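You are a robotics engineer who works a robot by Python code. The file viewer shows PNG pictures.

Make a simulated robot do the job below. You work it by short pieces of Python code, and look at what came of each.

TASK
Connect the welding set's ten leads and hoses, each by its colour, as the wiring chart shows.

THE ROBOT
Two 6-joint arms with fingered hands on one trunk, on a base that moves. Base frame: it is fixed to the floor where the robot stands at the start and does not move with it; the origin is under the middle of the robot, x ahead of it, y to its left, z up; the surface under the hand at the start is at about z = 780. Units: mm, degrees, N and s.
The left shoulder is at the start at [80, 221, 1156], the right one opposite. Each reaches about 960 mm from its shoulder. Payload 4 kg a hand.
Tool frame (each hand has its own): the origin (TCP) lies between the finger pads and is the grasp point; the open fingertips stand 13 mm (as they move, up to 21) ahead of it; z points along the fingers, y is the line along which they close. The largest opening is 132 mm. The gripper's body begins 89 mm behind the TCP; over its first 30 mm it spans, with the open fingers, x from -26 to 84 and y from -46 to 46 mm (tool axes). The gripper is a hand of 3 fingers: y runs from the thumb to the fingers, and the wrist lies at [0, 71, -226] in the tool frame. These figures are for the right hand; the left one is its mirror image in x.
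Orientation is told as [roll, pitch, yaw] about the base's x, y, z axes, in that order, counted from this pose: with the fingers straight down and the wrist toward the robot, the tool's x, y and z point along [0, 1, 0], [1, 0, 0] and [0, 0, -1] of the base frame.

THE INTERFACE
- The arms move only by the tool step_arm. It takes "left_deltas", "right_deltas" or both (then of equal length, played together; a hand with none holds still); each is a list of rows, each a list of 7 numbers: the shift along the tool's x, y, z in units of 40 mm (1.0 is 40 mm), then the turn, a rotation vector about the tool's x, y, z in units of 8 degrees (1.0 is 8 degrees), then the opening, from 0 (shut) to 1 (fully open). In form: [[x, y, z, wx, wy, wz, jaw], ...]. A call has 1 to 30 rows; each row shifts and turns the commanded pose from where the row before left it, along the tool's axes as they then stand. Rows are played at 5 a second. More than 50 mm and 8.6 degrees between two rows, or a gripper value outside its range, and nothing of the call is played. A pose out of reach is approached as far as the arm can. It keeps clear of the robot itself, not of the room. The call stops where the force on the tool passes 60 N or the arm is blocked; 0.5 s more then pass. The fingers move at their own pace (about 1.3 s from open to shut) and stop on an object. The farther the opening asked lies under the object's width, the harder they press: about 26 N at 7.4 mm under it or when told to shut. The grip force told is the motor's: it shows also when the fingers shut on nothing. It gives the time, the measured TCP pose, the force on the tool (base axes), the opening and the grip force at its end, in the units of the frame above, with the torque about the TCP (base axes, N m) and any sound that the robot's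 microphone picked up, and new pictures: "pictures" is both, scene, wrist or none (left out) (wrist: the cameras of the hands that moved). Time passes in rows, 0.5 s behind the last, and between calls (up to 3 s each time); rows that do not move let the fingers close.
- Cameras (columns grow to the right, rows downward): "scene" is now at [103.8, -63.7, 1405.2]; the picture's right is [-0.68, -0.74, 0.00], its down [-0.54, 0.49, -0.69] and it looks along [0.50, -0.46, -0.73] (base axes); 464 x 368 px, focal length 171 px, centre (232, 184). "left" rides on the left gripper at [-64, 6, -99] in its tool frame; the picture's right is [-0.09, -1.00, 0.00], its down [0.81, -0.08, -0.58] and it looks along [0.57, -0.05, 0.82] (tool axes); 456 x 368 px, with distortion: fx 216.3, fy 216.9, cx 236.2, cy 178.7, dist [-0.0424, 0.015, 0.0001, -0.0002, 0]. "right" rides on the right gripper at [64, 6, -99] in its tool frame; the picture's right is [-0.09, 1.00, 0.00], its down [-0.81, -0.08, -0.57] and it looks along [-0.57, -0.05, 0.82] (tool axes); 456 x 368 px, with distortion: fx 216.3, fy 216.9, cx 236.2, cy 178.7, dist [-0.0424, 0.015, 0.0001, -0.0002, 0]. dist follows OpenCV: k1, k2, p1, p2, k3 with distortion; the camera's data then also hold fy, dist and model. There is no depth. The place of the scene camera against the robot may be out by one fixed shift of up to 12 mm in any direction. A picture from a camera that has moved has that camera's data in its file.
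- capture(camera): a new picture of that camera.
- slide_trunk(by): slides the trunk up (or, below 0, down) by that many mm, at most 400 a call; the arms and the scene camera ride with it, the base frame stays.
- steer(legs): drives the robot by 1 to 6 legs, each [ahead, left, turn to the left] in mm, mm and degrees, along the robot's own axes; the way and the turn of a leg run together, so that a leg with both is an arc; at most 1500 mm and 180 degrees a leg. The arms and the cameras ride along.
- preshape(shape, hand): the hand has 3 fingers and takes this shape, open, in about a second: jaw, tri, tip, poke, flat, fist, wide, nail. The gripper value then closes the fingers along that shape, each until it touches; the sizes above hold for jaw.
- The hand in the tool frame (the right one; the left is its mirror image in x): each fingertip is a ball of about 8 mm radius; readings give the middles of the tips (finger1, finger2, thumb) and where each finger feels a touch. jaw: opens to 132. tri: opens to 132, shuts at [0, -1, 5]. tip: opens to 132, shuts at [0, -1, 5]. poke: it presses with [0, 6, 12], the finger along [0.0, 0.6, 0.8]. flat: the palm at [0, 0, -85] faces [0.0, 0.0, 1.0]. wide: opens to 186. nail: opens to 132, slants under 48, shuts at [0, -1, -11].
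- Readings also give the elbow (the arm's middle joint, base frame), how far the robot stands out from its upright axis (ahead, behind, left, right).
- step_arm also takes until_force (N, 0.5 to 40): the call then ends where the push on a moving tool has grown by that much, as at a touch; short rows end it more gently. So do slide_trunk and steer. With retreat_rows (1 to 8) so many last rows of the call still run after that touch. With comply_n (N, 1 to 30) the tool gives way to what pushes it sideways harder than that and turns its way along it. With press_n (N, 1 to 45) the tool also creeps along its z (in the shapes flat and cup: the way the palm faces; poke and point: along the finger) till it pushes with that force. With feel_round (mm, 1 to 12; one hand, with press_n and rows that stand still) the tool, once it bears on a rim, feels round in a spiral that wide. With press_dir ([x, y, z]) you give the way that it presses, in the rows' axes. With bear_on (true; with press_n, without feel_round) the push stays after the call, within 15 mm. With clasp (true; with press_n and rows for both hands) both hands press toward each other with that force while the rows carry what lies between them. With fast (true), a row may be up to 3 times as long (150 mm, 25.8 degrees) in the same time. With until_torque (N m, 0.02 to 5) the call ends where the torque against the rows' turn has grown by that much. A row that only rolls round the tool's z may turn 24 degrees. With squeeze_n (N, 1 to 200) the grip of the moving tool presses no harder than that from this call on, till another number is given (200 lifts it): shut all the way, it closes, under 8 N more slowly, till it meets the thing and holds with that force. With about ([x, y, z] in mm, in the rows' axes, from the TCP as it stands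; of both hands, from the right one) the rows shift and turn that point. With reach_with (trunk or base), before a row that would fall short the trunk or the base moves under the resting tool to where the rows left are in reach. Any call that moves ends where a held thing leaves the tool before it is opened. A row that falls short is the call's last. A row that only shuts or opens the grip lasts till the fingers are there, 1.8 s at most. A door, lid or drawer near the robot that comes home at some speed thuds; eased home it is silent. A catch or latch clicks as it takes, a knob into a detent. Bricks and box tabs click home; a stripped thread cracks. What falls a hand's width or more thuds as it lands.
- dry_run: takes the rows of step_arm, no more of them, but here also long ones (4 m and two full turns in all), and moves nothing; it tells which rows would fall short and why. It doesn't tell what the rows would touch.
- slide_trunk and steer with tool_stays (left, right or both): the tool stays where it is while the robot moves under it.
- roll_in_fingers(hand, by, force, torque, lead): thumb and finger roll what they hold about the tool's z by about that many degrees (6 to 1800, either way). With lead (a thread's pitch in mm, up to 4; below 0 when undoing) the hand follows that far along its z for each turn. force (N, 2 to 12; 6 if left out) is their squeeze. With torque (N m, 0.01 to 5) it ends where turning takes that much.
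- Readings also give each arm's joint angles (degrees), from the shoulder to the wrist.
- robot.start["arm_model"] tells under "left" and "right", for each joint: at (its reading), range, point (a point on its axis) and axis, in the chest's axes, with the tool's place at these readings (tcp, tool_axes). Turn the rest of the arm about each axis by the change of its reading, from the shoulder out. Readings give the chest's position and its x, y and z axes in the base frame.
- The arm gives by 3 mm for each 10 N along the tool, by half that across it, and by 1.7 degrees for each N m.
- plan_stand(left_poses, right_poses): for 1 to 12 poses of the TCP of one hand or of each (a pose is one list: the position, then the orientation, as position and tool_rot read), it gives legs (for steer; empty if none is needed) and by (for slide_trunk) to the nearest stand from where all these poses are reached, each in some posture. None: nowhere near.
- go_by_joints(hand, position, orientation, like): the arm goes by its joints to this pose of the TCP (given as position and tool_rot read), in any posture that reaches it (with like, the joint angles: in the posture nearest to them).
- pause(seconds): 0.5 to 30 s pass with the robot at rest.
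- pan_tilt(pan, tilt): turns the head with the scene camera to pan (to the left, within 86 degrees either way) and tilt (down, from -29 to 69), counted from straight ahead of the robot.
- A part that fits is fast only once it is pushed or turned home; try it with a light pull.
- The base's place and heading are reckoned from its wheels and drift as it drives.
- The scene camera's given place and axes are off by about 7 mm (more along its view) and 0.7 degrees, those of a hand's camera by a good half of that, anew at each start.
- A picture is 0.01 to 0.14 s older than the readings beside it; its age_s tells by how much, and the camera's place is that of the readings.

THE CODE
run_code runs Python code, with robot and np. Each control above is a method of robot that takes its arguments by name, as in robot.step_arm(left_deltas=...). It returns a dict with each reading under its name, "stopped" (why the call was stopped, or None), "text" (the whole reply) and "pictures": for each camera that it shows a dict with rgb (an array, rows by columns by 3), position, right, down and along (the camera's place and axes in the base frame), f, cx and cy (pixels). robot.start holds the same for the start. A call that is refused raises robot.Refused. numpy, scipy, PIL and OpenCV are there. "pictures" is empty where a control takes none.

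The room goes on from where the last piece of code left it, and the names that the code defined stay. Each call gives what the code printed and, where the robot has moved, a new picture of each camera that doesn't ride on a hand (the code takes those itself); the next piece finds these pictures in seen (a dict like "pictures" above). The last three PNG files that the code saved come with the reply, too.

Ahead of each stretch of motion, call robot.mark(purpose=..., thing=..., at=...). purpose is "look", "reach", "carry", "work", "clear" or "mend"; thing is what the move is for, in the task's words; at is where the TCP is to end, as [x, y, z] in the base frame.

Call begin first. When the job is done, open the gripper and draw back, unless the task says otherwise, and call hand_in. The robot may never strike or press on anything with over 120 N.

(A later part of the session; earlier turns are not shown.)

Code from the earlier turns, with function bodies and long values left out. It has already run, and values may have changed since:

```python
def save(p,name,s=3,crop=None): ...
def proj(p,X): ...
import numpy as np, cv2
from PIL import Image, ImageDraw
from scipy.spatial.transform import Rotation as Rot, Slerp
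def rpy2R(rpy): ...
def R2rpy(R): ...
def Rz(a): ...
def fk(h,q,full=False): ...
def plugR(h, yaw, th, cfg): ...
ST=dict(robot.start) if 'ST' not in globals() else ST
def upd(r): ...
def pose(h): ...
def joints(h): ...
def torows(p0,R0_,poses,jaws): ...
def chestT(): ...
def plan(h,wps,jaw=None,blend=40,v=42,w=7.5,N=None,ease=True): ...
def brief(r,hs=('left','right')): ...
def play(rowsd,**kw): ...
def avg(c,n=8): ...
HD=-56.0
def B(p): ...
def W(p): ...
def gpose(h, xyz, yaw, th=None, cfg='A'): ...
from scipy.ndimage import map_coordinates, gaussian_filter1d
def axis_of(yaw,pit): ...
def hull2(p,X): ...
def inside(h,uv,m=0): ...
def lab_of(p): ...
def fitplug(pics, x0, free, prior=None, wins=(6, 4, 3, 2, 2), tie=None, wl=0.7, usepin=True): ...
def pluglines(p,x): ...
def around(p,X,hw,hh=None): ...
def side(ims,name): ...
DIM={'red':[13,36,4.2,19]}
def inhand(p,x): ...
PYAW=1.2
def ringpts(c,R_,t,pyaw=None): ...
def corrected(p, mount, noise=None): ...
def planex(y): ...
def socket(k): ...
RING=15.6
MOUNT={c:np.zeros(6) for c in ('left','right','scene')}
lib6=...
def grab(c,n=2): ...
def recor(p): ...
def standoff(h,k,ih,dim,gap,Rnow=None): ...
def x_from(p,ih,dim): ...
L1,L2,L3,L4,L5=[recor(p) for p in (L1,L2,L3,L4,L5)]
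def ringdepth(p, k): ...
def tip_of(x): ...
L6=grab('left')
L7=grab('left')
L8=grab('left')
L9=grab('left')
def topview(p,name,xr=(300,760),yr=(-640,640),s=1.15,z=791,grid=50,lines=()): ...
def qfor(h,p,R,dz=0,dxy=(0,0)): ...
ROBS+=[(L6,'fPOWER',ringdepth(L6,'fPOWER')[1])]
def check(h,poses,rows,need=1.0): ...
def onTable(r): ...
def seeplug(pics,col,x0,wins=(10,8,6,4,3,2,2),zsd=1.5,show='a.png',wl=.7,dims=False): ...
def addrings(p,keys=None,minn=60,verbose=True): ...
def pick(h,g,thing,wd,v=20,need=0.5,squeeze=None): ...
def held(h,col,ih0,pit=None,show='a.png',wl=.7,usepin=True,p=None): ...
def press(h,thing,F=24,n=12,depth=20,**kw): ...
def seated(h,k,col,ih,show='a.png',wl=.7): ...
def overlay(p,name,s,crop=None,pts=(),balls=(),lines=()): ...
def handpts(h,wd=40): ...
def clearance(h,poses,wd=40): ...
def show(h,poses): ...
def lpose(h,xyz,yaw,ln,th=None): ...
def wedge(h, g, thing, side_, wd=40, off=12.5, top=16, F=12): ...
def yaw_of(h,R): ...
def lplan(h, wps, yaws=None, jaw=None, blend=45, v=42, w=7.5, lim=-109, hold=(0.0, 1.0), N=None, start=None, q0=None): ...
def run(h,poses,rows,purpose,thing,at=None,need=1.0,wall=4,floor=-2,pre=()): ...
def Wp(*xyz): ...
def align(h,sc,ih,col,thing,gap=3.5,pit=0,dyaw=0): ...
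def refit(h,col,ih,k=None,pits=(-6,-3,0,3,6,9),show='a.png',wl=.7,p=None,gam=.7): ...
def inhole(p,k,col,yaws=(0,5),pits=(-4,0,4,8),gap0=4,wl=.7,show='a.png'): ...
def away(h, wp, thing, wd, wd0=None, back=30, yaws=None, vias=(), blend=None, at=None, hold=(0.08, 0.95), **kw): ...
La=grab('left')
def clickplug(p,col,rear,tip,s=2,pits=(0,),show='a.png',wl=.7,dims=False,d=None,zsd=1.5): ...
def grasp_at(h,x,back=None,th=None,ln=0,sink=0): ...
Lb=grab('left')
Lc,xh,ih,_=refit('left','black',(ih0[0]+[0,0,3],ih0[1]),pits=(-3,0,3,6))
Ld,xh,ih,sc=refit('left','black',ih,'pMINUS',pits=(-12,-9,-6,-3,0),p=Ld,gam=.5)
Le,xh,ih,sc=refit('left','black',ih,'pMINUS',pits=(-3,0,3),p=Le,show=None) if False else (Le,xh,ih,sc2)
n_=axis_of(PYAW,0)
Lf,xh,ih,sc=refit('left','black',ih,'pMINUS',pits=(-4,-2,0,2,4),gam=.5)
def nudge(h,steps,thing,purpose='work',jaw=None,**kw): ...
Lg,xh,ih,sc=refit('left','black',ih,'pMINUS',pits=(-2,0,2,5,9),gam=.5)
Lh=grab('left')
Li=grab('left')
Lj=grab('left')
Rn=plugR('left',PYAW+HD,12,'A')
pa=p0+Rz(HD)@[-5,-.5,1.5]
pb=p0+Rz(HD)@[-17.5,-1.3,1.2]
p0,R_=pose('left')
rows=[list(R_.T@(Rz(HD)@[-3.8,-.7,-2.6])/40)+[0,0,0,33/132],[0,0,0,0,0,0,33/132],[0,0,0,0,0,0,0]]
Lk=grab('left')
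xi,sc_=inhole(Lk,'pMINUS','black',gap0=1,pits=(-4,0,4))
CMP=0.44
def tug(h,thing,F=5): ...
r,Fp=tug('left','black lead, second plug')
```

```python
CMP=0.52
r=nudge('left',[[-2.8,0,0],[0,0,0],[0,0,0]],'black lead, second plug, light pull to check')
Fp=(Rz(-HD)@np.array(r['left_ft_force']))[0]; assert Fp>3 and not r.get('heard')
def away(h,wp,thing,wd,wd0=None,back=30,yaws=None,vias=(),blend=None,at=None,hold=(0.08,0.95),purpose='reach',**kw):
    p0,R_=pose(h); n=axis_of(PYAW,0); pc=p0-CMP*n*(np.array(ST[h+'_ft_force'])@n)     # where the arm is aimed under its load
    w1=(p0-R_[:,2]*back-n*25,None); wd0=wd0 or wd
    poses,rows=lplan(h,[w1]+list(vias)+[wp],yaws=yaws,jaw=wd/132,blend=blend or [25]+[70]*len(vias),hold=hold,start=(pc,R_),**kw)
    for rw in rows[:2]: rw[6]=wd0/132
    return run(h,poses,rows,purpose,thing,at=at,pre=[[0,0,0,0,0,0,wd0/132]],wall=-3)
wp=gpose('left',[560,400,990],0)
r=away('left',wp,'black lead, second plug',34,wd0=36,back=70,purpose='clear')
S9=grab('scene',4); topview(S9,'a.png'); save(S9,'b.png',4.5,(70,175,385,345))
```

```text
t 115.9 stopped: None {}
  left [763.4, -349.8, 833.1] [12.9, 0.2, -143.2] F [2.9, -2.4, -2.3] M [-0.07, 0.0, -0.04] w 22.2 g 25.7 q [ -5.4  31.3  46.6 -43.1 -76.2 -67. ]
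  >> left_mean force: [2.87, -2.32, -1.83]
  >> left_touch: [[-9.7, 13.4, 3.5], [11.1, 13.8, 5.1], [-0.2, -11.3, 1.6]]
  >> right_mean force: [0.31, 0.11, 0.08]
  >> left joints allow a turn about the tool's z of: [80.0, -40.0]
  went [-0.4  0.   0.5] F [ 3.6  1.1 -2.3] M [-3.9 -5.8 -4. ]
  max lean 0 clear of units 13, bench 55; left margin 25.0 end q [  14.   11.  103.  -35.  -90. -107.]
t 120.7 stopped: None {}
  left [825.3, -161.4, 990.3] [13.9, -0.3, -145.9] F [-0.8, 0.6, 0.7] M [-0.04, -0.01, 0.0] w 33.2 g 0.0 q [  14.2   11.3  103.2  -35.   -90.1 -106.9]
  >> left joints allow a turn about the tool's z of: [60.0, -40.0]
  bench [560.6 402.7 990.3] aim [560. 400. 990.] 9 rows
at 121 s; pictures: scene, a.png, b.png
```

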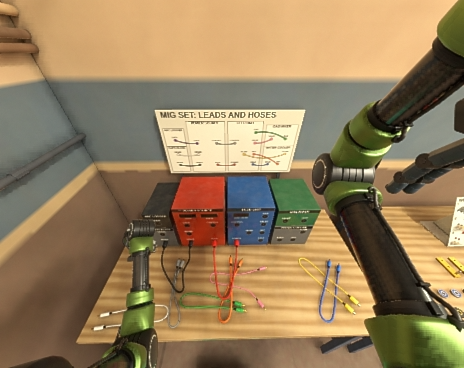

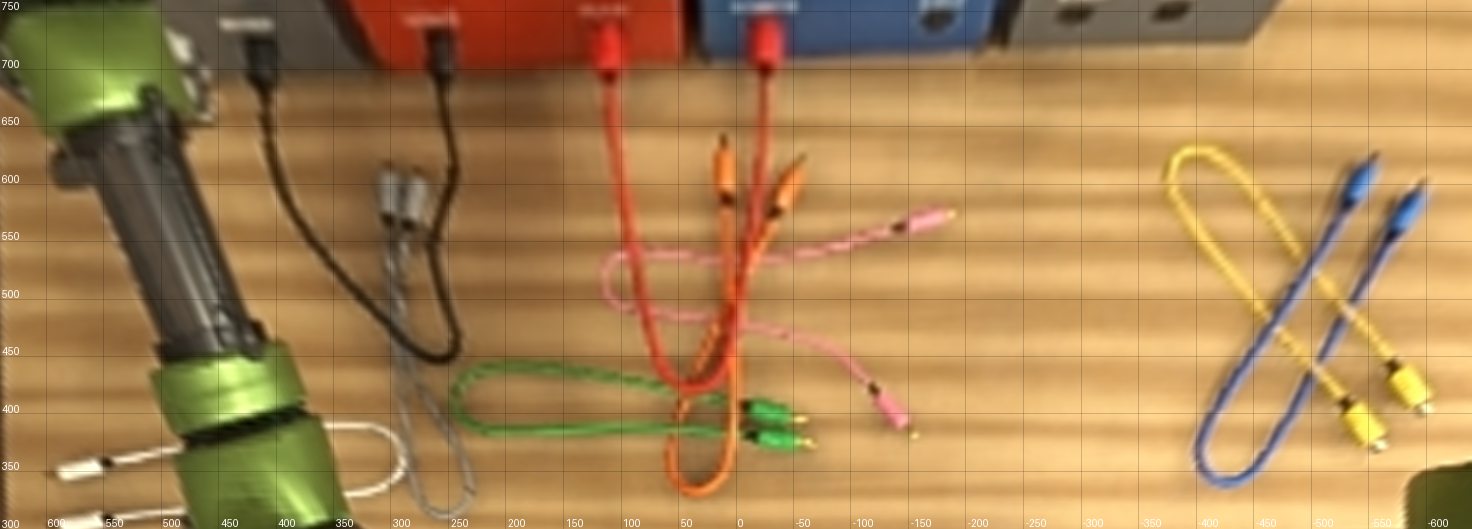

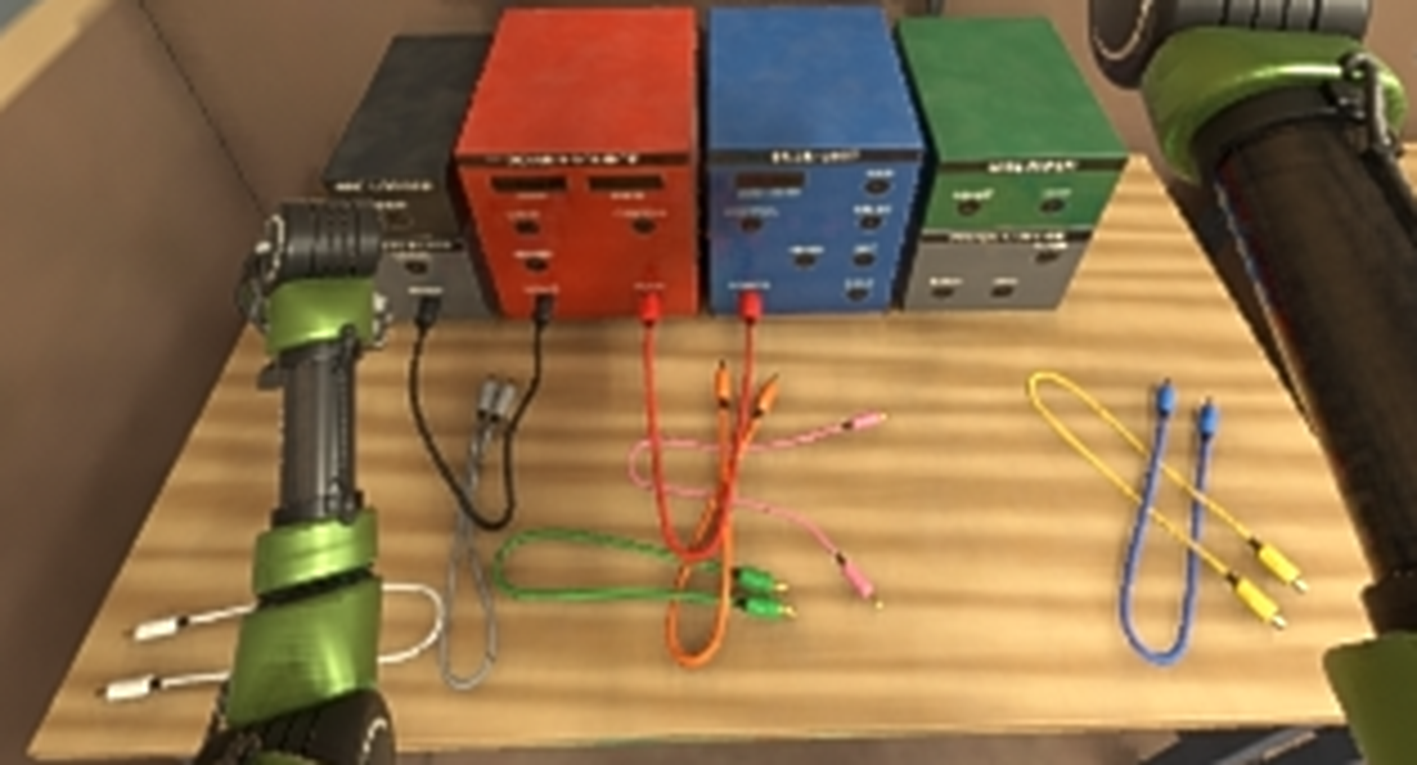

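```python
for k in ('fCOLD','cCOLD','cHOT','fHOT','fFLOW','cFLOW','fVALVE','gVALVE','fGAS','gGAS'):
    s_=socket(k); print(k,[(dz,)+qfor('right',*gpose('right',s_+[-10,0,4],2),dz) for dz in (-60,0)])
wp=gpose('right',[600,-540,930],-28); print(qfor('right',*wp),joints('right'))
c,C=chestT(); q0=joints('right'); q1=qfor('right',*wp)[1]
path=np.array([B(C@fk('right',q0+(q1-q0)*a)[0]+c) for a in np.linspace(0,1,11)]); print(path.round().T)
```

```text
fCOLD [(-60, 32.8, array([-12.,  35.,  50., -42., -82., -70.])), (0, 17.1, array([-12.,  42.,  27., -45., -70., -59.]))]
cCOLD [(-60, 39.6, array([ -0.,  33.,  53., -41., -75., -79.])), (0, 23.0, array([ -0.,  38.,  33., -45., -65., -69.]))]
cHOT [(-60, 39.7, array([  8.,  35.,  50., -40., -69., -85.])), (0, 16.2, array([  8.,  42.,  26., -46., -57., -72.]))]
fHOT [(-60, 22.6, array([-12.,  34.,  65., -42., -92., -79.])), (0, 30.4, array([-12.,  34.,  54., -42., -85., -72.]))]
fFLOW [(-60, 19.9, array([-19.,  37.,  59., -42., -95., -72.])), (0, 28.1, array([-19.,  39.,  46., -42., -87., -65.]))]
cFLOW [(-60, 38.2, array([ 11.,  35.,  62., -37., -77., -96.])), (0, 40.4, array([ 11.,  36.,  50., -39., -68., -89.]))]
fVALVE [(-60, 14.3, array([ -12.,   36.,   74.,  -43., -101.,  -87.])), (0, 20.9, array([-12.,  34.,  67., -42., -94., -80.]))]
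gVALVE [(-60, 17.9, array([ -0.,  35.,  79., -40., -97., -98.])), (0, 24.5, array([ -0.,  33.,  73., -40., -91., -92.]))]
fGAS [(-60, 7.9, array([ -12.,   39.,   80.,  -44., -107.,  -93.])), (0, 13.8, array([ -12.,   36.,   75.,  -43., -101.,  -87.]))]
gGAS [(-60, 24.6, array([   9.,   37.,   76.,  -36.,  -90., -104.])), (0, 31.5, array([  9.,  35.,  69., -37., -84., -99.]))]
(29.3, array([ 25.,  28.,  67., -41., -86., -82.])) [  5.3  89.1 122.8   3.6 108.2  -3. ]
[[ 237.  200.  221.  311.  459.  630.  777.  857.  848.  751.  596.]
 [-240. -213. -190. -185. -211. -270. -353. -441. -512. -548. -539.]
 [1583. 1637. 1724. 1808. 1846. 1809. 1687. 1497. 1278. 1074.  926.]]
at 121 s; pictures: none, as the robot has not moved
```

```python
wp=gpose('right',[598,-540,900],-28); q1=qfor('right',*wp)[1]
robot.mark(purpose='reach',thing='blue hose, first plug',at=W([602,-541,798]).round().tolist())
try:
    r=upd(robot.go_by_joints(hand='right',position=wp[0].tolist(),orientation=R2rpy(wp[1]).tolist(),like=[float(v) for v in np.insert(q1,2,0)])); brief(r)
except robot.Refused as ex: print('refused',ex)
```

```text
t 128.9 stopped: None {}
  left [823.9, -161.7, 990.3] [13.6, -0.1, -145.8] F [0.4, 0.1, 0.5] M [0.01, 0.01, 0.01] w 33.2 g 0.0 q [  14.    11.4  103.1  -35.3  -90.3 -107. ]
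  right [65.3, -719.9, 899.8] [-14.0, -0.3, 6.0] F [0.1, 0.1, 0.0] M [-0.01, 0.02, 0.0] w 131.9 g 0.1 q [ 25.3  27.5  64.  -40.8 -82.2 -79.4]
at 129 s; pictures: scene
```

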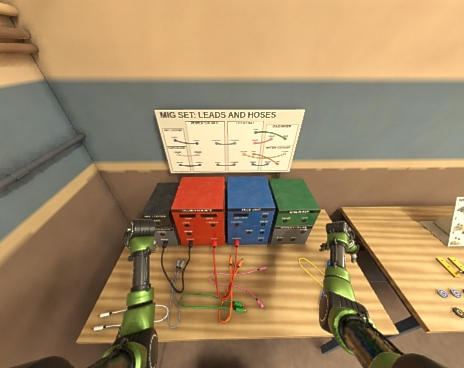

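```python
Ra=grab('right'); overlay(Ra,'a.png',3,balls=[(Ra['tcp']+Ra['R']@t,8) for t in Ra['tips']],pts=[W(socket(k)) for k in ('cHOT','cFLOW','cCOLD','gGAS')])
```

```text
at 129 s; pictures: a.png
```

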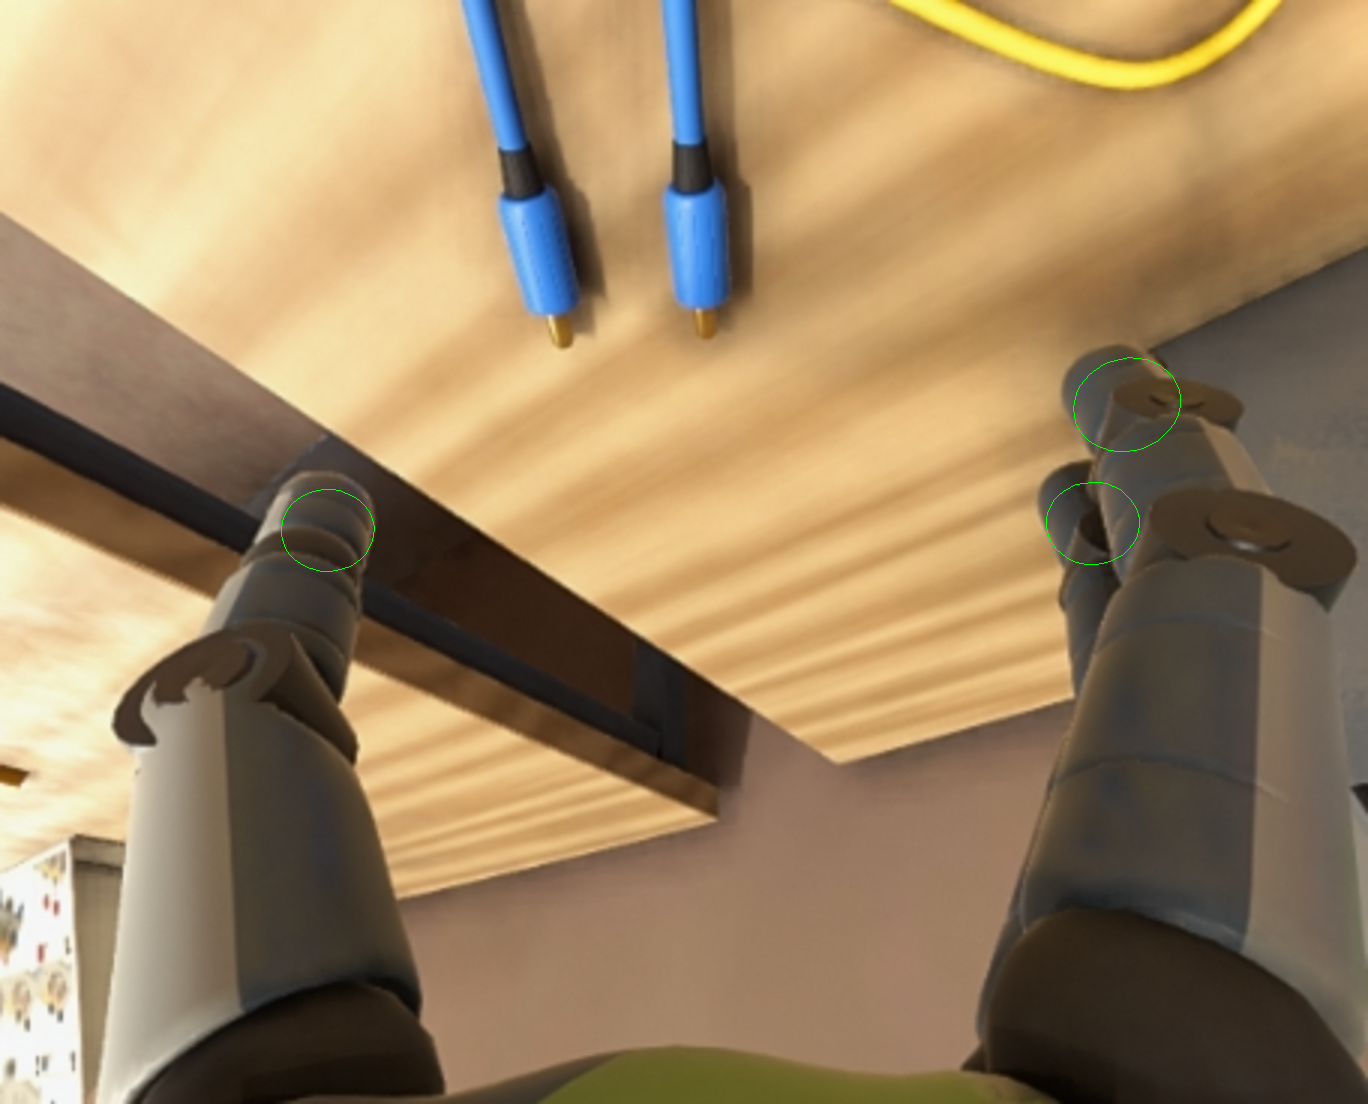

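```python
from scipy.optimize import minimize
from scipy.ndimage import gaussian_filter
L1=recor(L1)
def ngf(p,sg):
    L=np.log(lab_of(p)[...,0]+8); gx=gaussian_filter(L,sg,order=(0,1)); gy=gaussian_filter(L,sg,order=(1,0)); m=np.sqrt(gx**2+gy**2+(0.02/sg)**2); return gx/m,gy/m
polys=[([(140,410),(250,352),(320,355),(350,410),(315,470),(372,490),(372,545),(345,640),(335,760),(400,960),(430,1090),(10,1090),(10,540),(95,500)],-22.),
       ([(1065,520),(1130,480),(1200,510),(1260,640),(1355,700),(1355,1090),(1045,1090),(1090,820),(1085,640)],-9.)]
uvs=[];Xs=[]
for poly,xpl in polys:
    m=np.zeros((368,456),np.uint8); cv2.fillPoly(m,[(np.array(poly)/3).astype(np.int32)],1); vv,uu=np.nonzero(m)
    K=np.array([[L1['f'],0,L1['cx']],[0,L1['fy'],L1['cy']],[0,0,1]]); xy=cv2.undistortPoints(np.c_[uu,vv].astype(float)[:,None],K,np.array(L1['dist']))[:,0]
    D=(L1['along']+xy[:,:1]*L1['right']+xy[:,1:]*L1['down'])@L1['R']; o=L1['R'].T@(L1['position']-L1['tcp'])
    X=o+D*((xpl-o[0])/D[:,0])[:,None]; X=np.where((X[:,2:]>8),o+D*((8-o[2])/D[:,2])[:,None],X)
    uvs.append(np.c_[uu,vv]); Xs.append(X*[-1,1,1])
uvs=np.vstack(uvs); Xs=np.vstack(Xs); Xw=Ra['tcp']+Xs@Ra['R'].T
m=np.array([0.5,1.0,-2.7,0,0,0.])
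for sg in (2,1.2,.8):
    a=ngf(L1,sg); b=ngf(Ra,sg); ax,ay=-a[0][uvs[:,1],uvs[:,0]],a[1][uvs[:,1],uvs[:,0]]; k=np.hypot(ax,ay)>.6
    def cost(m):
        uv=proj(corrected(Ra,m),Xw[k])[0]; s_=lambda g:map_coordinates(g,uv.T[::-1],order=1,mode='constant')
        return -np.mean((ax[k]*s_(b[0])+ay[k]*s_(b[1]))**2)+.002*np.sum((m/[2.3,2.3,3,.25,.25,.25])**2)
    so=minimize(cost,m,method='Powell',options=dict(xtol=1e-2,ftol=1e-5)); m=so.x; print(np.round(m,2).tolist(),so.fun,cost(np.zeros(6)))
q=corrected(Ra,m); e=np.hypot(*ngf(L1,.8))[uvs[:,1],uvs[:,0]]>.96; uv=proj(q,Xw[e])[0]
im=overlay(q,None,3,balls=[(Ra['tcp']+Ra['R']@t,8) for t in Ra['tips']]); d=ImageDraw.Draw(im)
for u,v in uv: d.point(((u+.5)*3-.5,(v+.5)*3-.5),fill=(255,0,255))
im.save('a.png')
```

```text
[0.26, 0.86, -2.61, -0.07, -0.01, 0.0] -0.44992095856568465 -0.35727933049201965
[0.32, 1.0, -2.92, -0.13, -0.07, 0.03] -0.40825019273836394 -0.3126210868358612
[0.56, 1.05, -3.1, -0.16, -0.13, 0.11] -0.36060932090954284 -0.2609599530696869
at 129 s; pictures: a.png
```

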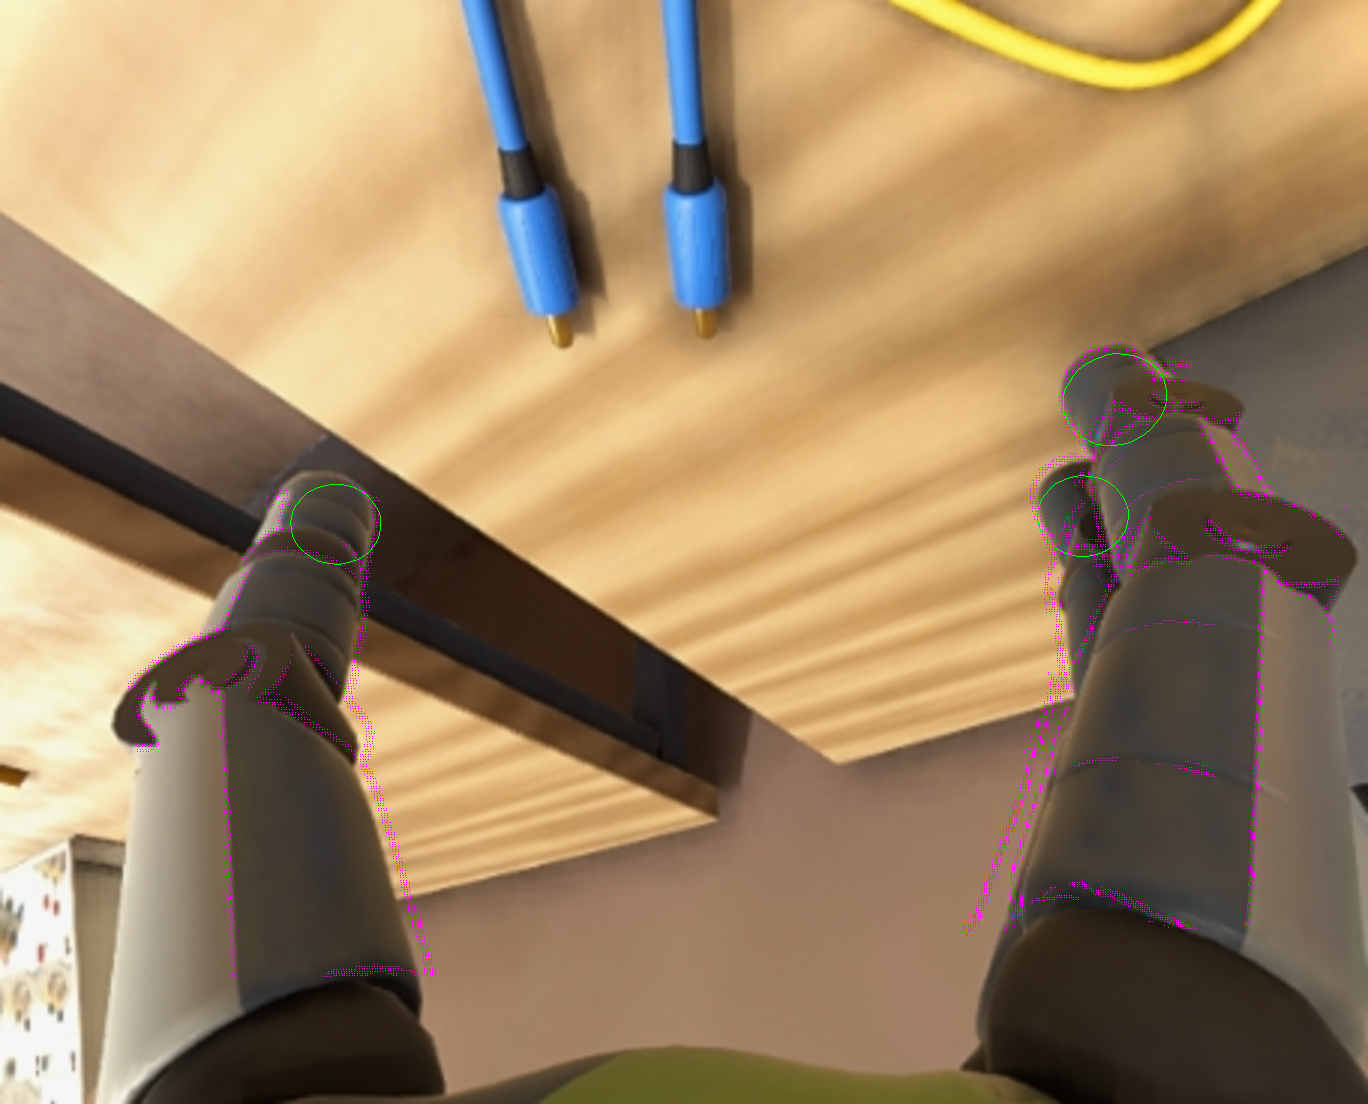

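```python
MR0=np.array([.5,1.05,-3.0,-.15,-.1,.1]); MOUNT['right']=MR0.copy()
lib6=lib6.replace("out+= [M[c]/np.array([2.3,2.3,3,.25,.25,.25]) for c in cams[:2]]+","out+= [M['left']/np.array([2.3,2.3,3,.25,.25,.25]),(M['right']-MR0)/np.array([.8,.8,1,.2,.2,.2])]+")
exec(lib6); Ra=recor(Ra)
x=clickplug(Ra,'blue',(692,188),(705,333),s=3,d=[9,38,3,18],dims=True,show=None)
x2=clickplug(Ra,'blue',(523,193),(562,343),s=3,d=[9,38,3,18],dims=True,show=None)
g=grasp_at('right',x,th=11)
poses,rows=plan('right',[(g[0]+[0,0,48],g[1])],jaw=30/132,N=6)
r=run('right',poses,rows,'reach','blue hose, first plug',at=g[0])
Rb=grab('right'); xx,e=fitplug([Ra,Rb],x,[0,1,2,3,5,6,7,8],wins=(5,4,3,2,2)); print(xx,e)
xx,e=fitplug([Rb],xx,[0,1,3,5,6,7,8],wins=(3,2,2)); print(xx,e)
side([overlay(Rb,None,2,lines=pluglines(Rb,xx)),overlay(Rb,None,7,around(Rb,W(xx[:3]),45,52),lines=pluglines(Rb,xx))],'a.png')
```

```text
blue [ 600.1 -541.   790.5  -28.9    0.     8.7   33.4    3.2   14.8] err 0.10 click length 46.5
blue [ 575.3 -581.4  790.5  -29.     0.     8.8   33.4    2.5   16. ] err 0.17 click length 48.7
clear of units 80, bench 49; right margin 33.8 end q [ 25.  33.  46. -42. -76. -72.]
t 130.6 stopped: None {}
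  right [63.1, -716.8, 847.1] [-11.0, 0.3, 5.4] F [0.2, -0.2, 0.2] M [-0.02, 0.01, 0.01] w 37.3 g 9.5 q [ 25.2  31.8  48.2 -42.3 -76.5 -73.1]
  >> right joints allow a turn about the tool's z of: [40.0, -80.0]
  bench [ 594.8 -539.8  847.1] aim [ 596.3 -538.9  845.7] 6 rows
[ 602.5 -540.7  787.4  -29.4    0.     8.9   34.1    2.2   15.2] 0.5107481116032684
[ 602.6 -540.5  787.4  -29.     0.     8.8   34.1    3.4   14.8] 0.16219047329087413
at 131 s; pictures: scene, a.png
```

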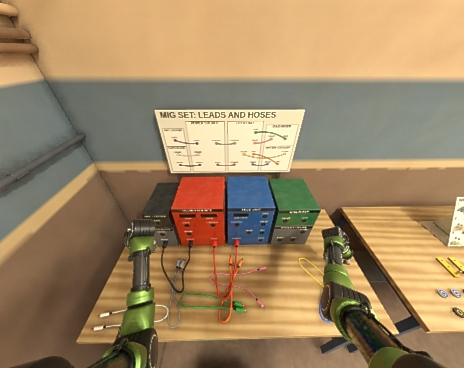

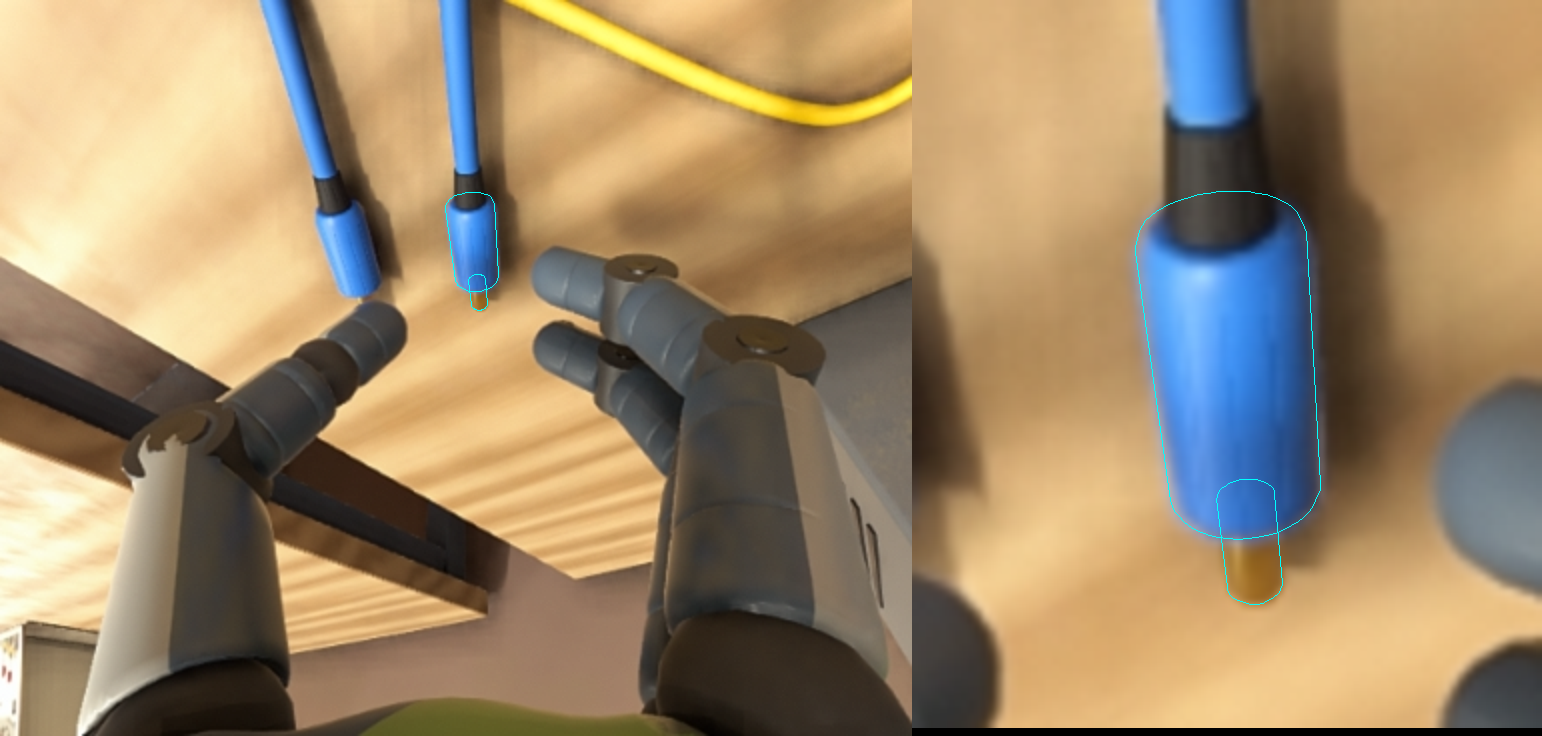

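```python
def profs(d):
    r,L,rp,lp=d
    body=[(-L/2,r-CH[0]),(-L/2+CH[1],r),(L/2-.4,r),(L/2,r-.4)]
    g=min(1.5,rp*.5)
    return body,[(L/2,rp),(L/2+lp-g,rp),(L/2+lp-.3*g,rp-.3*g),(L/2+lp,rp-g)],[(-L/2,min(6.3,r*.62)),(-L/2-45,min(6,r*.55))]
for CH in ((1.5,1.5),(2.5,2.5),(2.5,4),(3,3),(3.5,5)):
    xb,e=fitplug([Rb],np.r_[600.5,-539.5,790,-29,0,8.7,34,3.2,15],[0,1,3,5,6,7,8],wins=(4,3,2,2))
    xr,e2=fitplug([recor(L2)],np.r_[616,398,793.6,25,0,DIM['red']],[0,1,3,5,6,7,8],wins=(4,3,2,2))
    print(CH,xb,round(e,3),xr,round(e2,3))
```

```text
(1.5, 1.5) [ 601.1 -539.6  790.   -29.     0.     8.7   33.3    3.4   14.5] 0.173 [615.3 397.9 793.6  25.2   0.   12.8  34.    4.2  18.1] 0.118
(2.5, 2.5) [ 600.7 -539.4  790.   -29.     0.     8.7   34.2    3.4   14.5] 0.18 [614.9 397.8 793.6  25.1   0.   12.8  34.9   4.2  18.1] 0.116
(2.5, 4) [ 600.1 -539.   790.   -29.1    0.     8.7   35.3    3.4   14.5] 0.197 [614.7 397.7 793.6  25.2   0.   12.8  35.1   4.2  18.1] 0.108
(3, 3) [ 600.5 -539.2  790.   -28.9    0.     8.7   34.8    3.4   14.4] 0.193 [614.7 397.7 793.6  25.1   0.   12.8  35.3   4.2  18.1] 0.117
(3.5, 5) [ 599.7 -538.8  790.   -29.     0.     8.7   36.5    3.4   14.5] 0.184 [614.2 397.4 793.6  25.2   0.   12.8  36.4   4.2  18.1] 0.113
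at 131 s; pictures: none, as the robot has not moved
```

```python
CH=(2.5,3); DIM['blue']=[8.7,34.5,3.4,14.5]; DIM['orange']=list(DIM['blue']); ZT=781.3; TH=11
x,e=fitplug([Rb],np.r_[600.5,-539.3,790,-29,0,DIM['blue']],[0,1,3],wins=(3,2,2)); print(x,e)
def pick(h,g,thing,wd,v=20,need=0.5):
    p0,R_=pose(h); wps=[g]
    if p0[2]-g[0][2]>30: wps=[(g[0]+[0,0,22],Slerp([0,1],Rot.from_matrix([R_,g[1]]))(.85).as_matrix()),g]
    poses,rows=plan(h,wps,jaw=wd/132,v=v,blend=8)
    rows+=[[0,0,0,0,0,0,wd/132],[0,0,0,0,0,0,0.],[0,0,0,0,0,0,0.]]
    check(h,poses,rows,need); robot.mark(purpose='reach',thing=thing,at=g[0].round().tolist())
    r=play({h:rows}); print('  bench',B(r[h+'_position']),'aim',B(g[0]),r[h+'_fingertips']); return r
def ih_of(g,x): return (g[1].T@(W(x[:3])-g[0]),g[1].T@axis_of(x[3],x[4]))
g=grasp_at('right',x,back=2.5); ih0=ih_of(g,x); print(ih0[0])
r=pick('right',g,'blue hose, first plug',29)
Rc,xh,ih,_=refit('right','blue',ih0,pits=(-3,0,3))
```

```text
[ 600.5 -539.3  790.   -28.9    0.     8.7   34.5    3.4   14.5] 0.18187383309937033
[-1.1  0.   7.5]
right margin 14.5 end q [ 25.  44.  16. -47. -63. -58.]
t 133.7 stopped: None {}
  right [69.2, -721.3, 796.5] [-10.9, -0.2, 4.8] F [2.5, 1.8, 6.7] M [0.06, -0.07, 0.02] w 13.9 g 25.4 q [ 24.9  44.   16.5 -46.8 -62.9 -58.2]
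  >> left_mean force: [0.03, -0.11, 0.06]
  >> right_mean force: [1.64, 0.74, 6.13]
  >> right_touch: [[13.0, 11.3, 7.3], [-11.0, 8.2, 6.5], [-0.2, -7.8, 4.4]]
  >> right joints allow a turn about the tool's z of: [0.0, -80.0]
  bench [ 602.  -537.3  796.5] aim [ 598.3 -538.1  797.2] [[12.6, 15.0, 4.6], [-11.2, 13.4, 4.7], [0.6, -13.4, 3.1]]
  pitch scan [(np.float64(-3.1), 0.19, [628.9, -552.3, 790.6]), (np.float64(-0.1), 0.23, [630.1, -553.2, 789.9]), (np.float64(2.9), 0.4, [631.5, -554.1, 788.8])]
held [ 601.2 -536.6  792.2  -29.6   -2.3] err 0.16 tip [ 628.8 -552.3  790.9] in hand [1.8 0.2 4.1] [-97.3  -0.7  22.9]
at 134 s; pictures: scene, a.png
```

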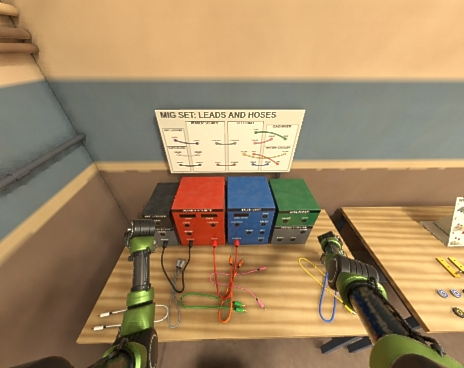

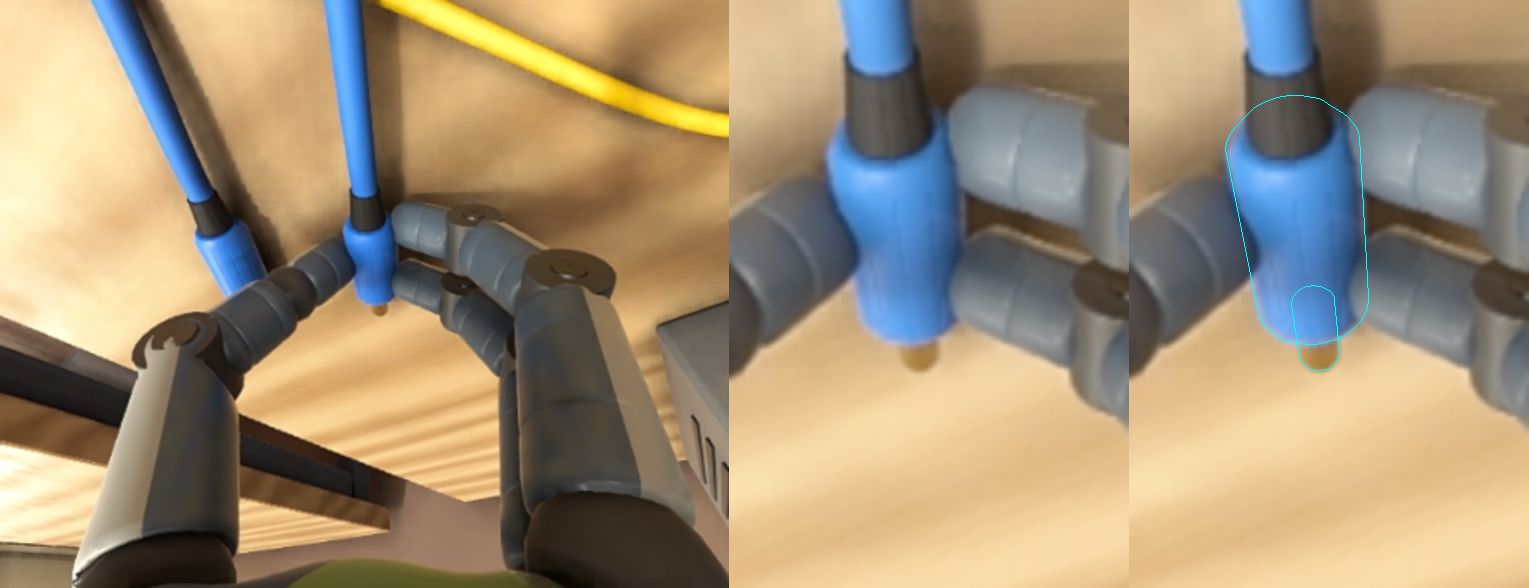

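```python
def fingermask(p,uv):
    out=np.zeros(len(uv),bool); sph=Rot.random(80,random_state=1).apply([0,0,1.])
    for t in p.get('tips',[]):
        sg=np.sign(t[1]); t=np.array(t,float)
        X=np.vstack([p['tcp']+p['R']@(t+[0,sg*k,-k*.9])+9*sph for k in (0,30)])
        out|=inside(hull2(p,X)[1],uv,2.0)
    return out
def tune(p,col,xh,z=None,show='a.png',wl=.7,pit=0):
    d=DIM[col]; x0=xh.copy(); o=B(p['position']); z=ZT+.98*d[0] if z is None else z
    x0[:3]=o+(x0[:3]-o)*(z-o[2])/(x0[2]-o[2]); x0[4]=pit
    x,e=fitplug([p],x0,[0,1,3,5,6,7,8],wins=(3,2,2,2),prior={5:.2,6:.5,7:.2,8:.5},wl=wl); ih=inhand(p,x); print('tuned',x,'err %.2f'%e,ih[0],ih[1]*100)
    if show: side([overlay(p,None,6,(190,105,290,235)),overlay(p,None,6,(190,105,290,235),lines=pluglines(p,x))],show)
    return x,ih
xt,ih=tune(Rc,'blue',xh)
```

```text
tuned [ 602.8 -537.7  789.8  -29.4    0.     8.9   34.2    3.3   14.4] err 0.09 [ 0.4 -0.   6.7] [-98.2  -0.4  18.9]
at 134 s; pictures: a.png
```

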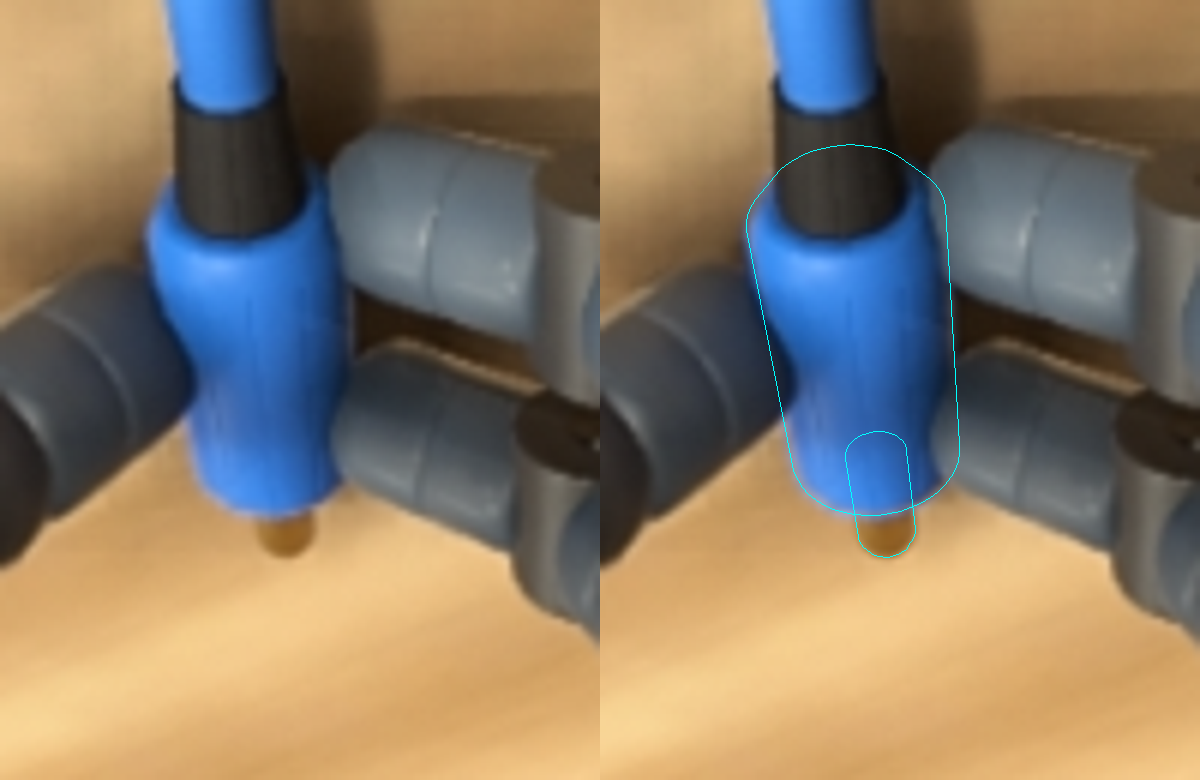

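```python
DIM['blue']=list(xt[5:]); DIM['orange']=list(DIM['blue'])
def refit(h,col,ih,k=None,pits=(-6,-3,0,3,6,9),show='a.png',wl=.7,p=None,gam=.7,zsd=.15):
    p=p or grab(h); d=DIM[col]; x00=x_from(p,ih,d); out=[]
    for dp in pits:
        x0=x00.copy(); x0[4]+=dp
        x_,e=fitplug([p],x0,range(4),wins=(5,3,2),wl=wl,prior={2:zsd}); out.append((e,x_))
    print('  pitch scan',[(round(float(x_[4]),1),round(e,2),round(float(tip_of(x_)[2]),1)) for e,x_ in out])
    e,x=min(out,key=lambda t:t[0]); x,e=fitplug([p],x,range(5),wins=(2,2),prior={4:1.0,2:zsd},wl=wl); ih=inhand(p,x)
    print('held',x[:5],'err %.2f'%e,'tip',tip_of(x),'in hand',ih[0],ih[1]*100); sc=None; L=pluglines(p,x)
    if k:
        sc,f=ringdepth(p,k); print('socket',sc,'(map',socket(k),') ring pts',f['n'],'err %.2f'%f['err'],' socket - tip',sc-tip_of(x)); L=L+[ringpts(sc,RING,np.linspace(0,6.3,40))]
        p['ring']=f
    q=dict(p); q['rgb']=(255*(p['rgb']/255.)**gam).astype(np.uint8)
    if show: side([overlay(p,None,1.6),overlay(q,None,4,(190,105,290,252)),overlay(q,None,4,(190,105,290,252),lines=L)],show)
    return p,x,ih,sc
g=standoff('right','fCOLD',ih,DIM['blue'],15); p0,R_=pose('right')
poses,rows=lplan('right',[(p0+[0,0,70],None),Wp(635,-195,850),g],hold=(0.05,0.85),blend=[45,40])
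r=run('right',poses,rows,'carry','blue hose, first plug, to FEED UNIT COLD')
Rd,xh,ih,sc=refit('right','blue',ih,'fCOLD')
```

```text
max lean 0 clear of units 26, bench 23; right margin 30.0 end q [-12.  32.  45. -42. -79. -67.]
t 136.7 stopped: None {}
  right [412.1, -574.1, 834.4] [-10.8, 0.2, 36.5] F [0.0, -0.1, -0.7] M [-0.02, -0.01, 0.05] w 13.8 g 26.3 q [-12.   31.   47.6 -42.2 -79.5 -67.9]
  >> right_touch: [[11.9, 7.9, 6.6], [-10.4, 8.1, 6.0], [-0.2, -8.4, 4.4]]
  >> right joints allow a turn about the tool's z of: [40.0, -80.0]
  bench [ 671.7 -170.7  834.4] aim [ 672.3 -169.   837.1] 12 rows
  pitch scan [(-6.1, 0.41, 824.4), (-3.1, 0.26, 826.1), (-0.1, 0.13, 827.7), (2.9, 0.13, 829.3), (5.9, 0.14, 829.3), (8.9, 0.17, 829.9)]
held [ 673.3 -173.3  827.7    4.3    2.4] err 0.15 tip [ 704.7 -170.9  829.1] in hand [-0.3 -2.6  6.8] [-98.9   3.1  14.6]
socket [ 720.3 -169.6  830.7] (map [ 719.7 -167.3  830.4] ) ring pts 84 err 0.06  socket - tip [15.5  1.3  1.7]
at 137 s; pictures: scene, a.png
```

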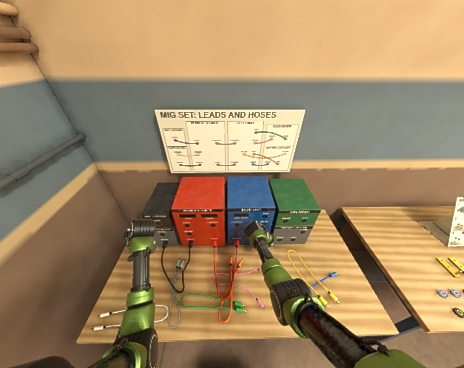

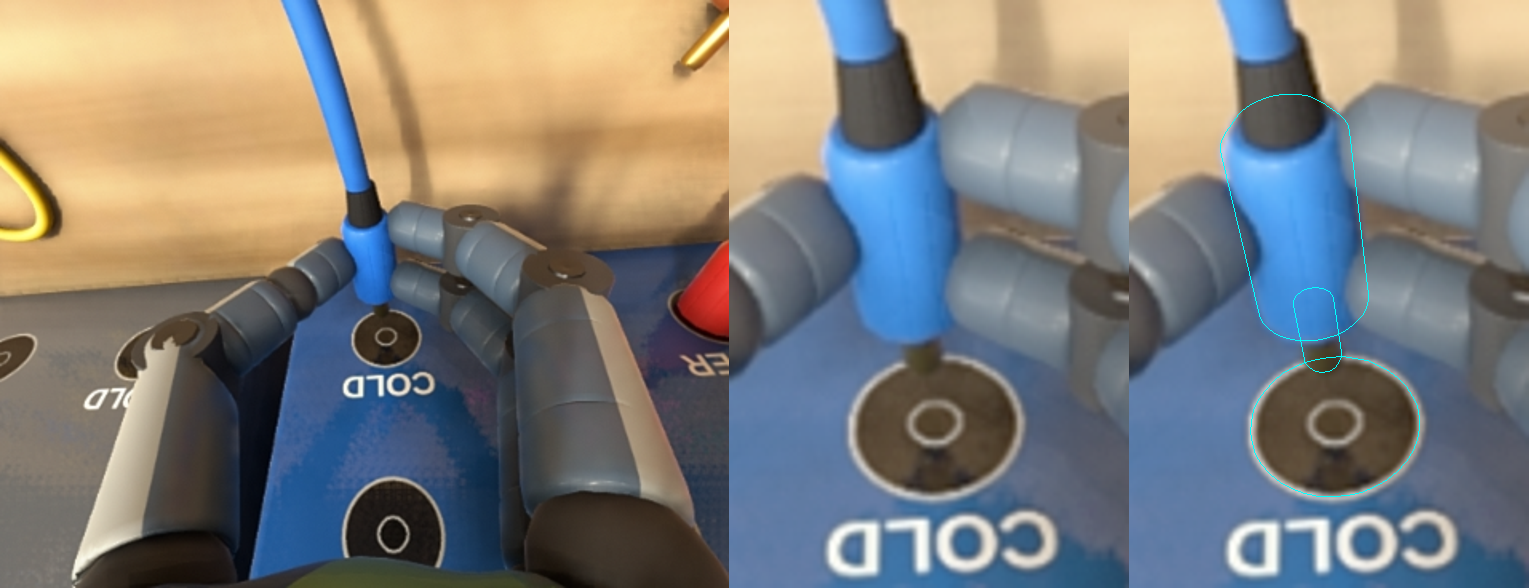

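```python
for c,ps in (('left',[L1,L2,L3,L4,L5,L6,L7,L8,L9,La,Lb,Lc,Ld,Le,Lf,Lg,Lh,Li,Lj,Lk]),('right',[Ra,Rb,Rc,Rd])):
    A=np.array([np.r_[p['R'].T@(p['raw']['position']-p['tcp']),100*p['R'].T@p['raw']['right'],100*p['R'].T@p['raw']['down'],100*p['R'].T@p['raw']['along']] for p in ps])
    print(c); print(np.round(A[:,:3].T,1)); print(np.round(np.median(A,0),2).tolist())
    if c=='left': NOM=np.median(A,0)
r0=robot.start['pictures']; print(list(r0))
```

```text
left
[[ -64.9  -64.   -64.5  -64.5  -64.8  -63.3  -66.   -65.4  -65.   -66.   -64.8  -64.5  -65.6  -65.2  -65.6  -64.   -64.1  -63.9  -64.8  -63.3]
 [   7.1    5.8    7.6    7.6    5.9    4.2    7.3    5.7    6.2    6.4    4.1    5.6    7.     7.2    5.8    5.8    6.4    6.8    7.7    6.9]
 [ -98.2  -99.  -101.3 -101.4  -98.5  -98.7 -100.2  -99.   -99.2  -98.9  -99.4  -98.8  -98.7  -99.6  -99.1  -98.  -100.1 -100.  -100.2  -98.4]]
[-64.81, 6.4, -99.05, -9.29, -99.57, 0.02, 81.43, -7.61, -57.54, 57.3, -5.37, 81.79]
right
[[  64.    63.2   63.1   62.9]
 [   6.3    8.4    7.2    5.2]
 [ -98.8  -98.3  -99.1 -100.7]]
[63.17, 6.76, -98.94, -9.25, 99.57, -0.04, -81.38, -7.55, -57.63, -57.39, -5.29, 81.73]
['scene', 'right', 'left']
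at 137 s; pictures: none, as the robot has not moved
```

```python
for c in ('left','right'):
    p=r0[c]; R_=rpy2R(robot.start[c+'_tool_rot']); print(np.round(R_.T@(p['position']-np.array(robot.start[c+'_position'])),2).tolist())
NOMP={'left':np.array([-64.3,6.2,-99.1]),'right':np.array([64.3,6.2,-99.1])}
def _orth(M): u,_,vt=np.linalg.svd(M); return u@vt
NOMR={'left':_orth(np.array([[-.0927,-.9957,0],[.8141,-.0758,-.5758],[.5733,-.0534,.8176]]).T),'right':_orth(np.array([[-.0927,.9957,0],[-.8141,-.0758,-.5758],[-.5733,-.0534,.8176]]).T)}
def grab(c,n=2):
    p=avg(c,n); p['cam']=c
    if c in ('left','right'):
        Rc=_orth(np.array([p['right'],p['down'],p['along']]).T); R=Rc@NOMR[c].T; t=np.array(p['position'])-R@NOMP[c]
        dlt=np.array(ST[c+'_position'])-t
        if np.linalg.norm(dlt)<4: t=t+.5*dlt
        p['position']=t+R@NOMP[c]; p['tcp'],p['R']=t,R; p['tips']=np.array(ST[c+'_fingertips'])
        ST[c+'_position']=t.tolist(); ST[c+'_tool_rot']=R2rpy(R).tolist()
    return corrected(p,MOUNT[c])
# the grasp picture again, with the merged pose
raw=Rc['raw']; Rm=_orth(np.array([raw['right'],raw['down'],raw['along']]).T)@NOMR['right'].T; tc=np.array(raw['position'])-Rm@NOMP['right']
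ihc=(Rm.T@(W(xt[:3])-tc),ih[1]); print(ihc[0],B(tc))
Rd,xh,ih,sc=refit('right','blue',ihc,'fCOLD',pits=(-3,0,3),show=None)
ROBS.append((Rd,'fCOLD',Rd['ring']))
r=align('right',sc,ih,'blue','blue hose, first plug, into FEED UNIT COLD',pit=1)
Re,xh,ih,sc=refit('right','blue',ih,'fCOLD',pits=(-2,0,2))
```

```text
[-63.3, 4.46, -97.8]
[63.01, 6.22, -99.21]
[ 1.7 -1.2  6.8] [ 603.7 -536.9  796.8]
  pitch scan [(-0.6, 0.18, 828.0), (2.4, 0.17, 828.0), (5.4, 0.14, 828.4)]
held [ 673.9 -173.   825.4    4.7    4.7] err 0.12 tip [ 705.2 -170.5  827.9] in hand [ 0.4 -2.  10.1] [-99.4   3.6  10.7]
socket [ 719.7 -169.3  829.8] (map [ 719.7 -167.3  830.4] ) ring pts 84 err 0.07  socket - tip [14.5  1.2  1.9]
right margin 28.7 end q [-12.  41.  31. -42. -78. -64.]
  shift [11.5  2.5  3.9] clear at the end -14
t 138.5 stopped: None {}
  right [420.6, -581.0, 839.7] [-7.1, 0.2, 33.8] F [0.2, -0.8, -0.4] M [0.0, -0.03, 0.04] w 13.8 g 26.0 q [-11.9  38.5  35.5 -41.4 -80.3 -65.4]
  >> right_touch: [[12.6, 7.3, 6.3], [-11.5, 7.8, 5.9], [0.4, -8.9, 5.3]]
  >> right joints allow a turn about the tool's z of: [10.0, -90.0]
  pitch scan [(-1.0, 0.25, 828.9), (1.0, 0.25, 830.0), (3.0, 0.25, 831.1)]
held [ 683.6 -169.6  829.5    2.3    1.2] err 0.27 tip [ 715.1 -168.3  830.2] in hand [ 0.1 -2.  10. ] [-99.4   4.4  10.4]
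socket [ 718.8 -169.   830.2] (map [ 719.7 -167.3  830.4] ) ring pts 75 err 0.10  socket - tip [ 3.7 -0.7  0. ]
at 138 s; pictures: scene, a.png
```

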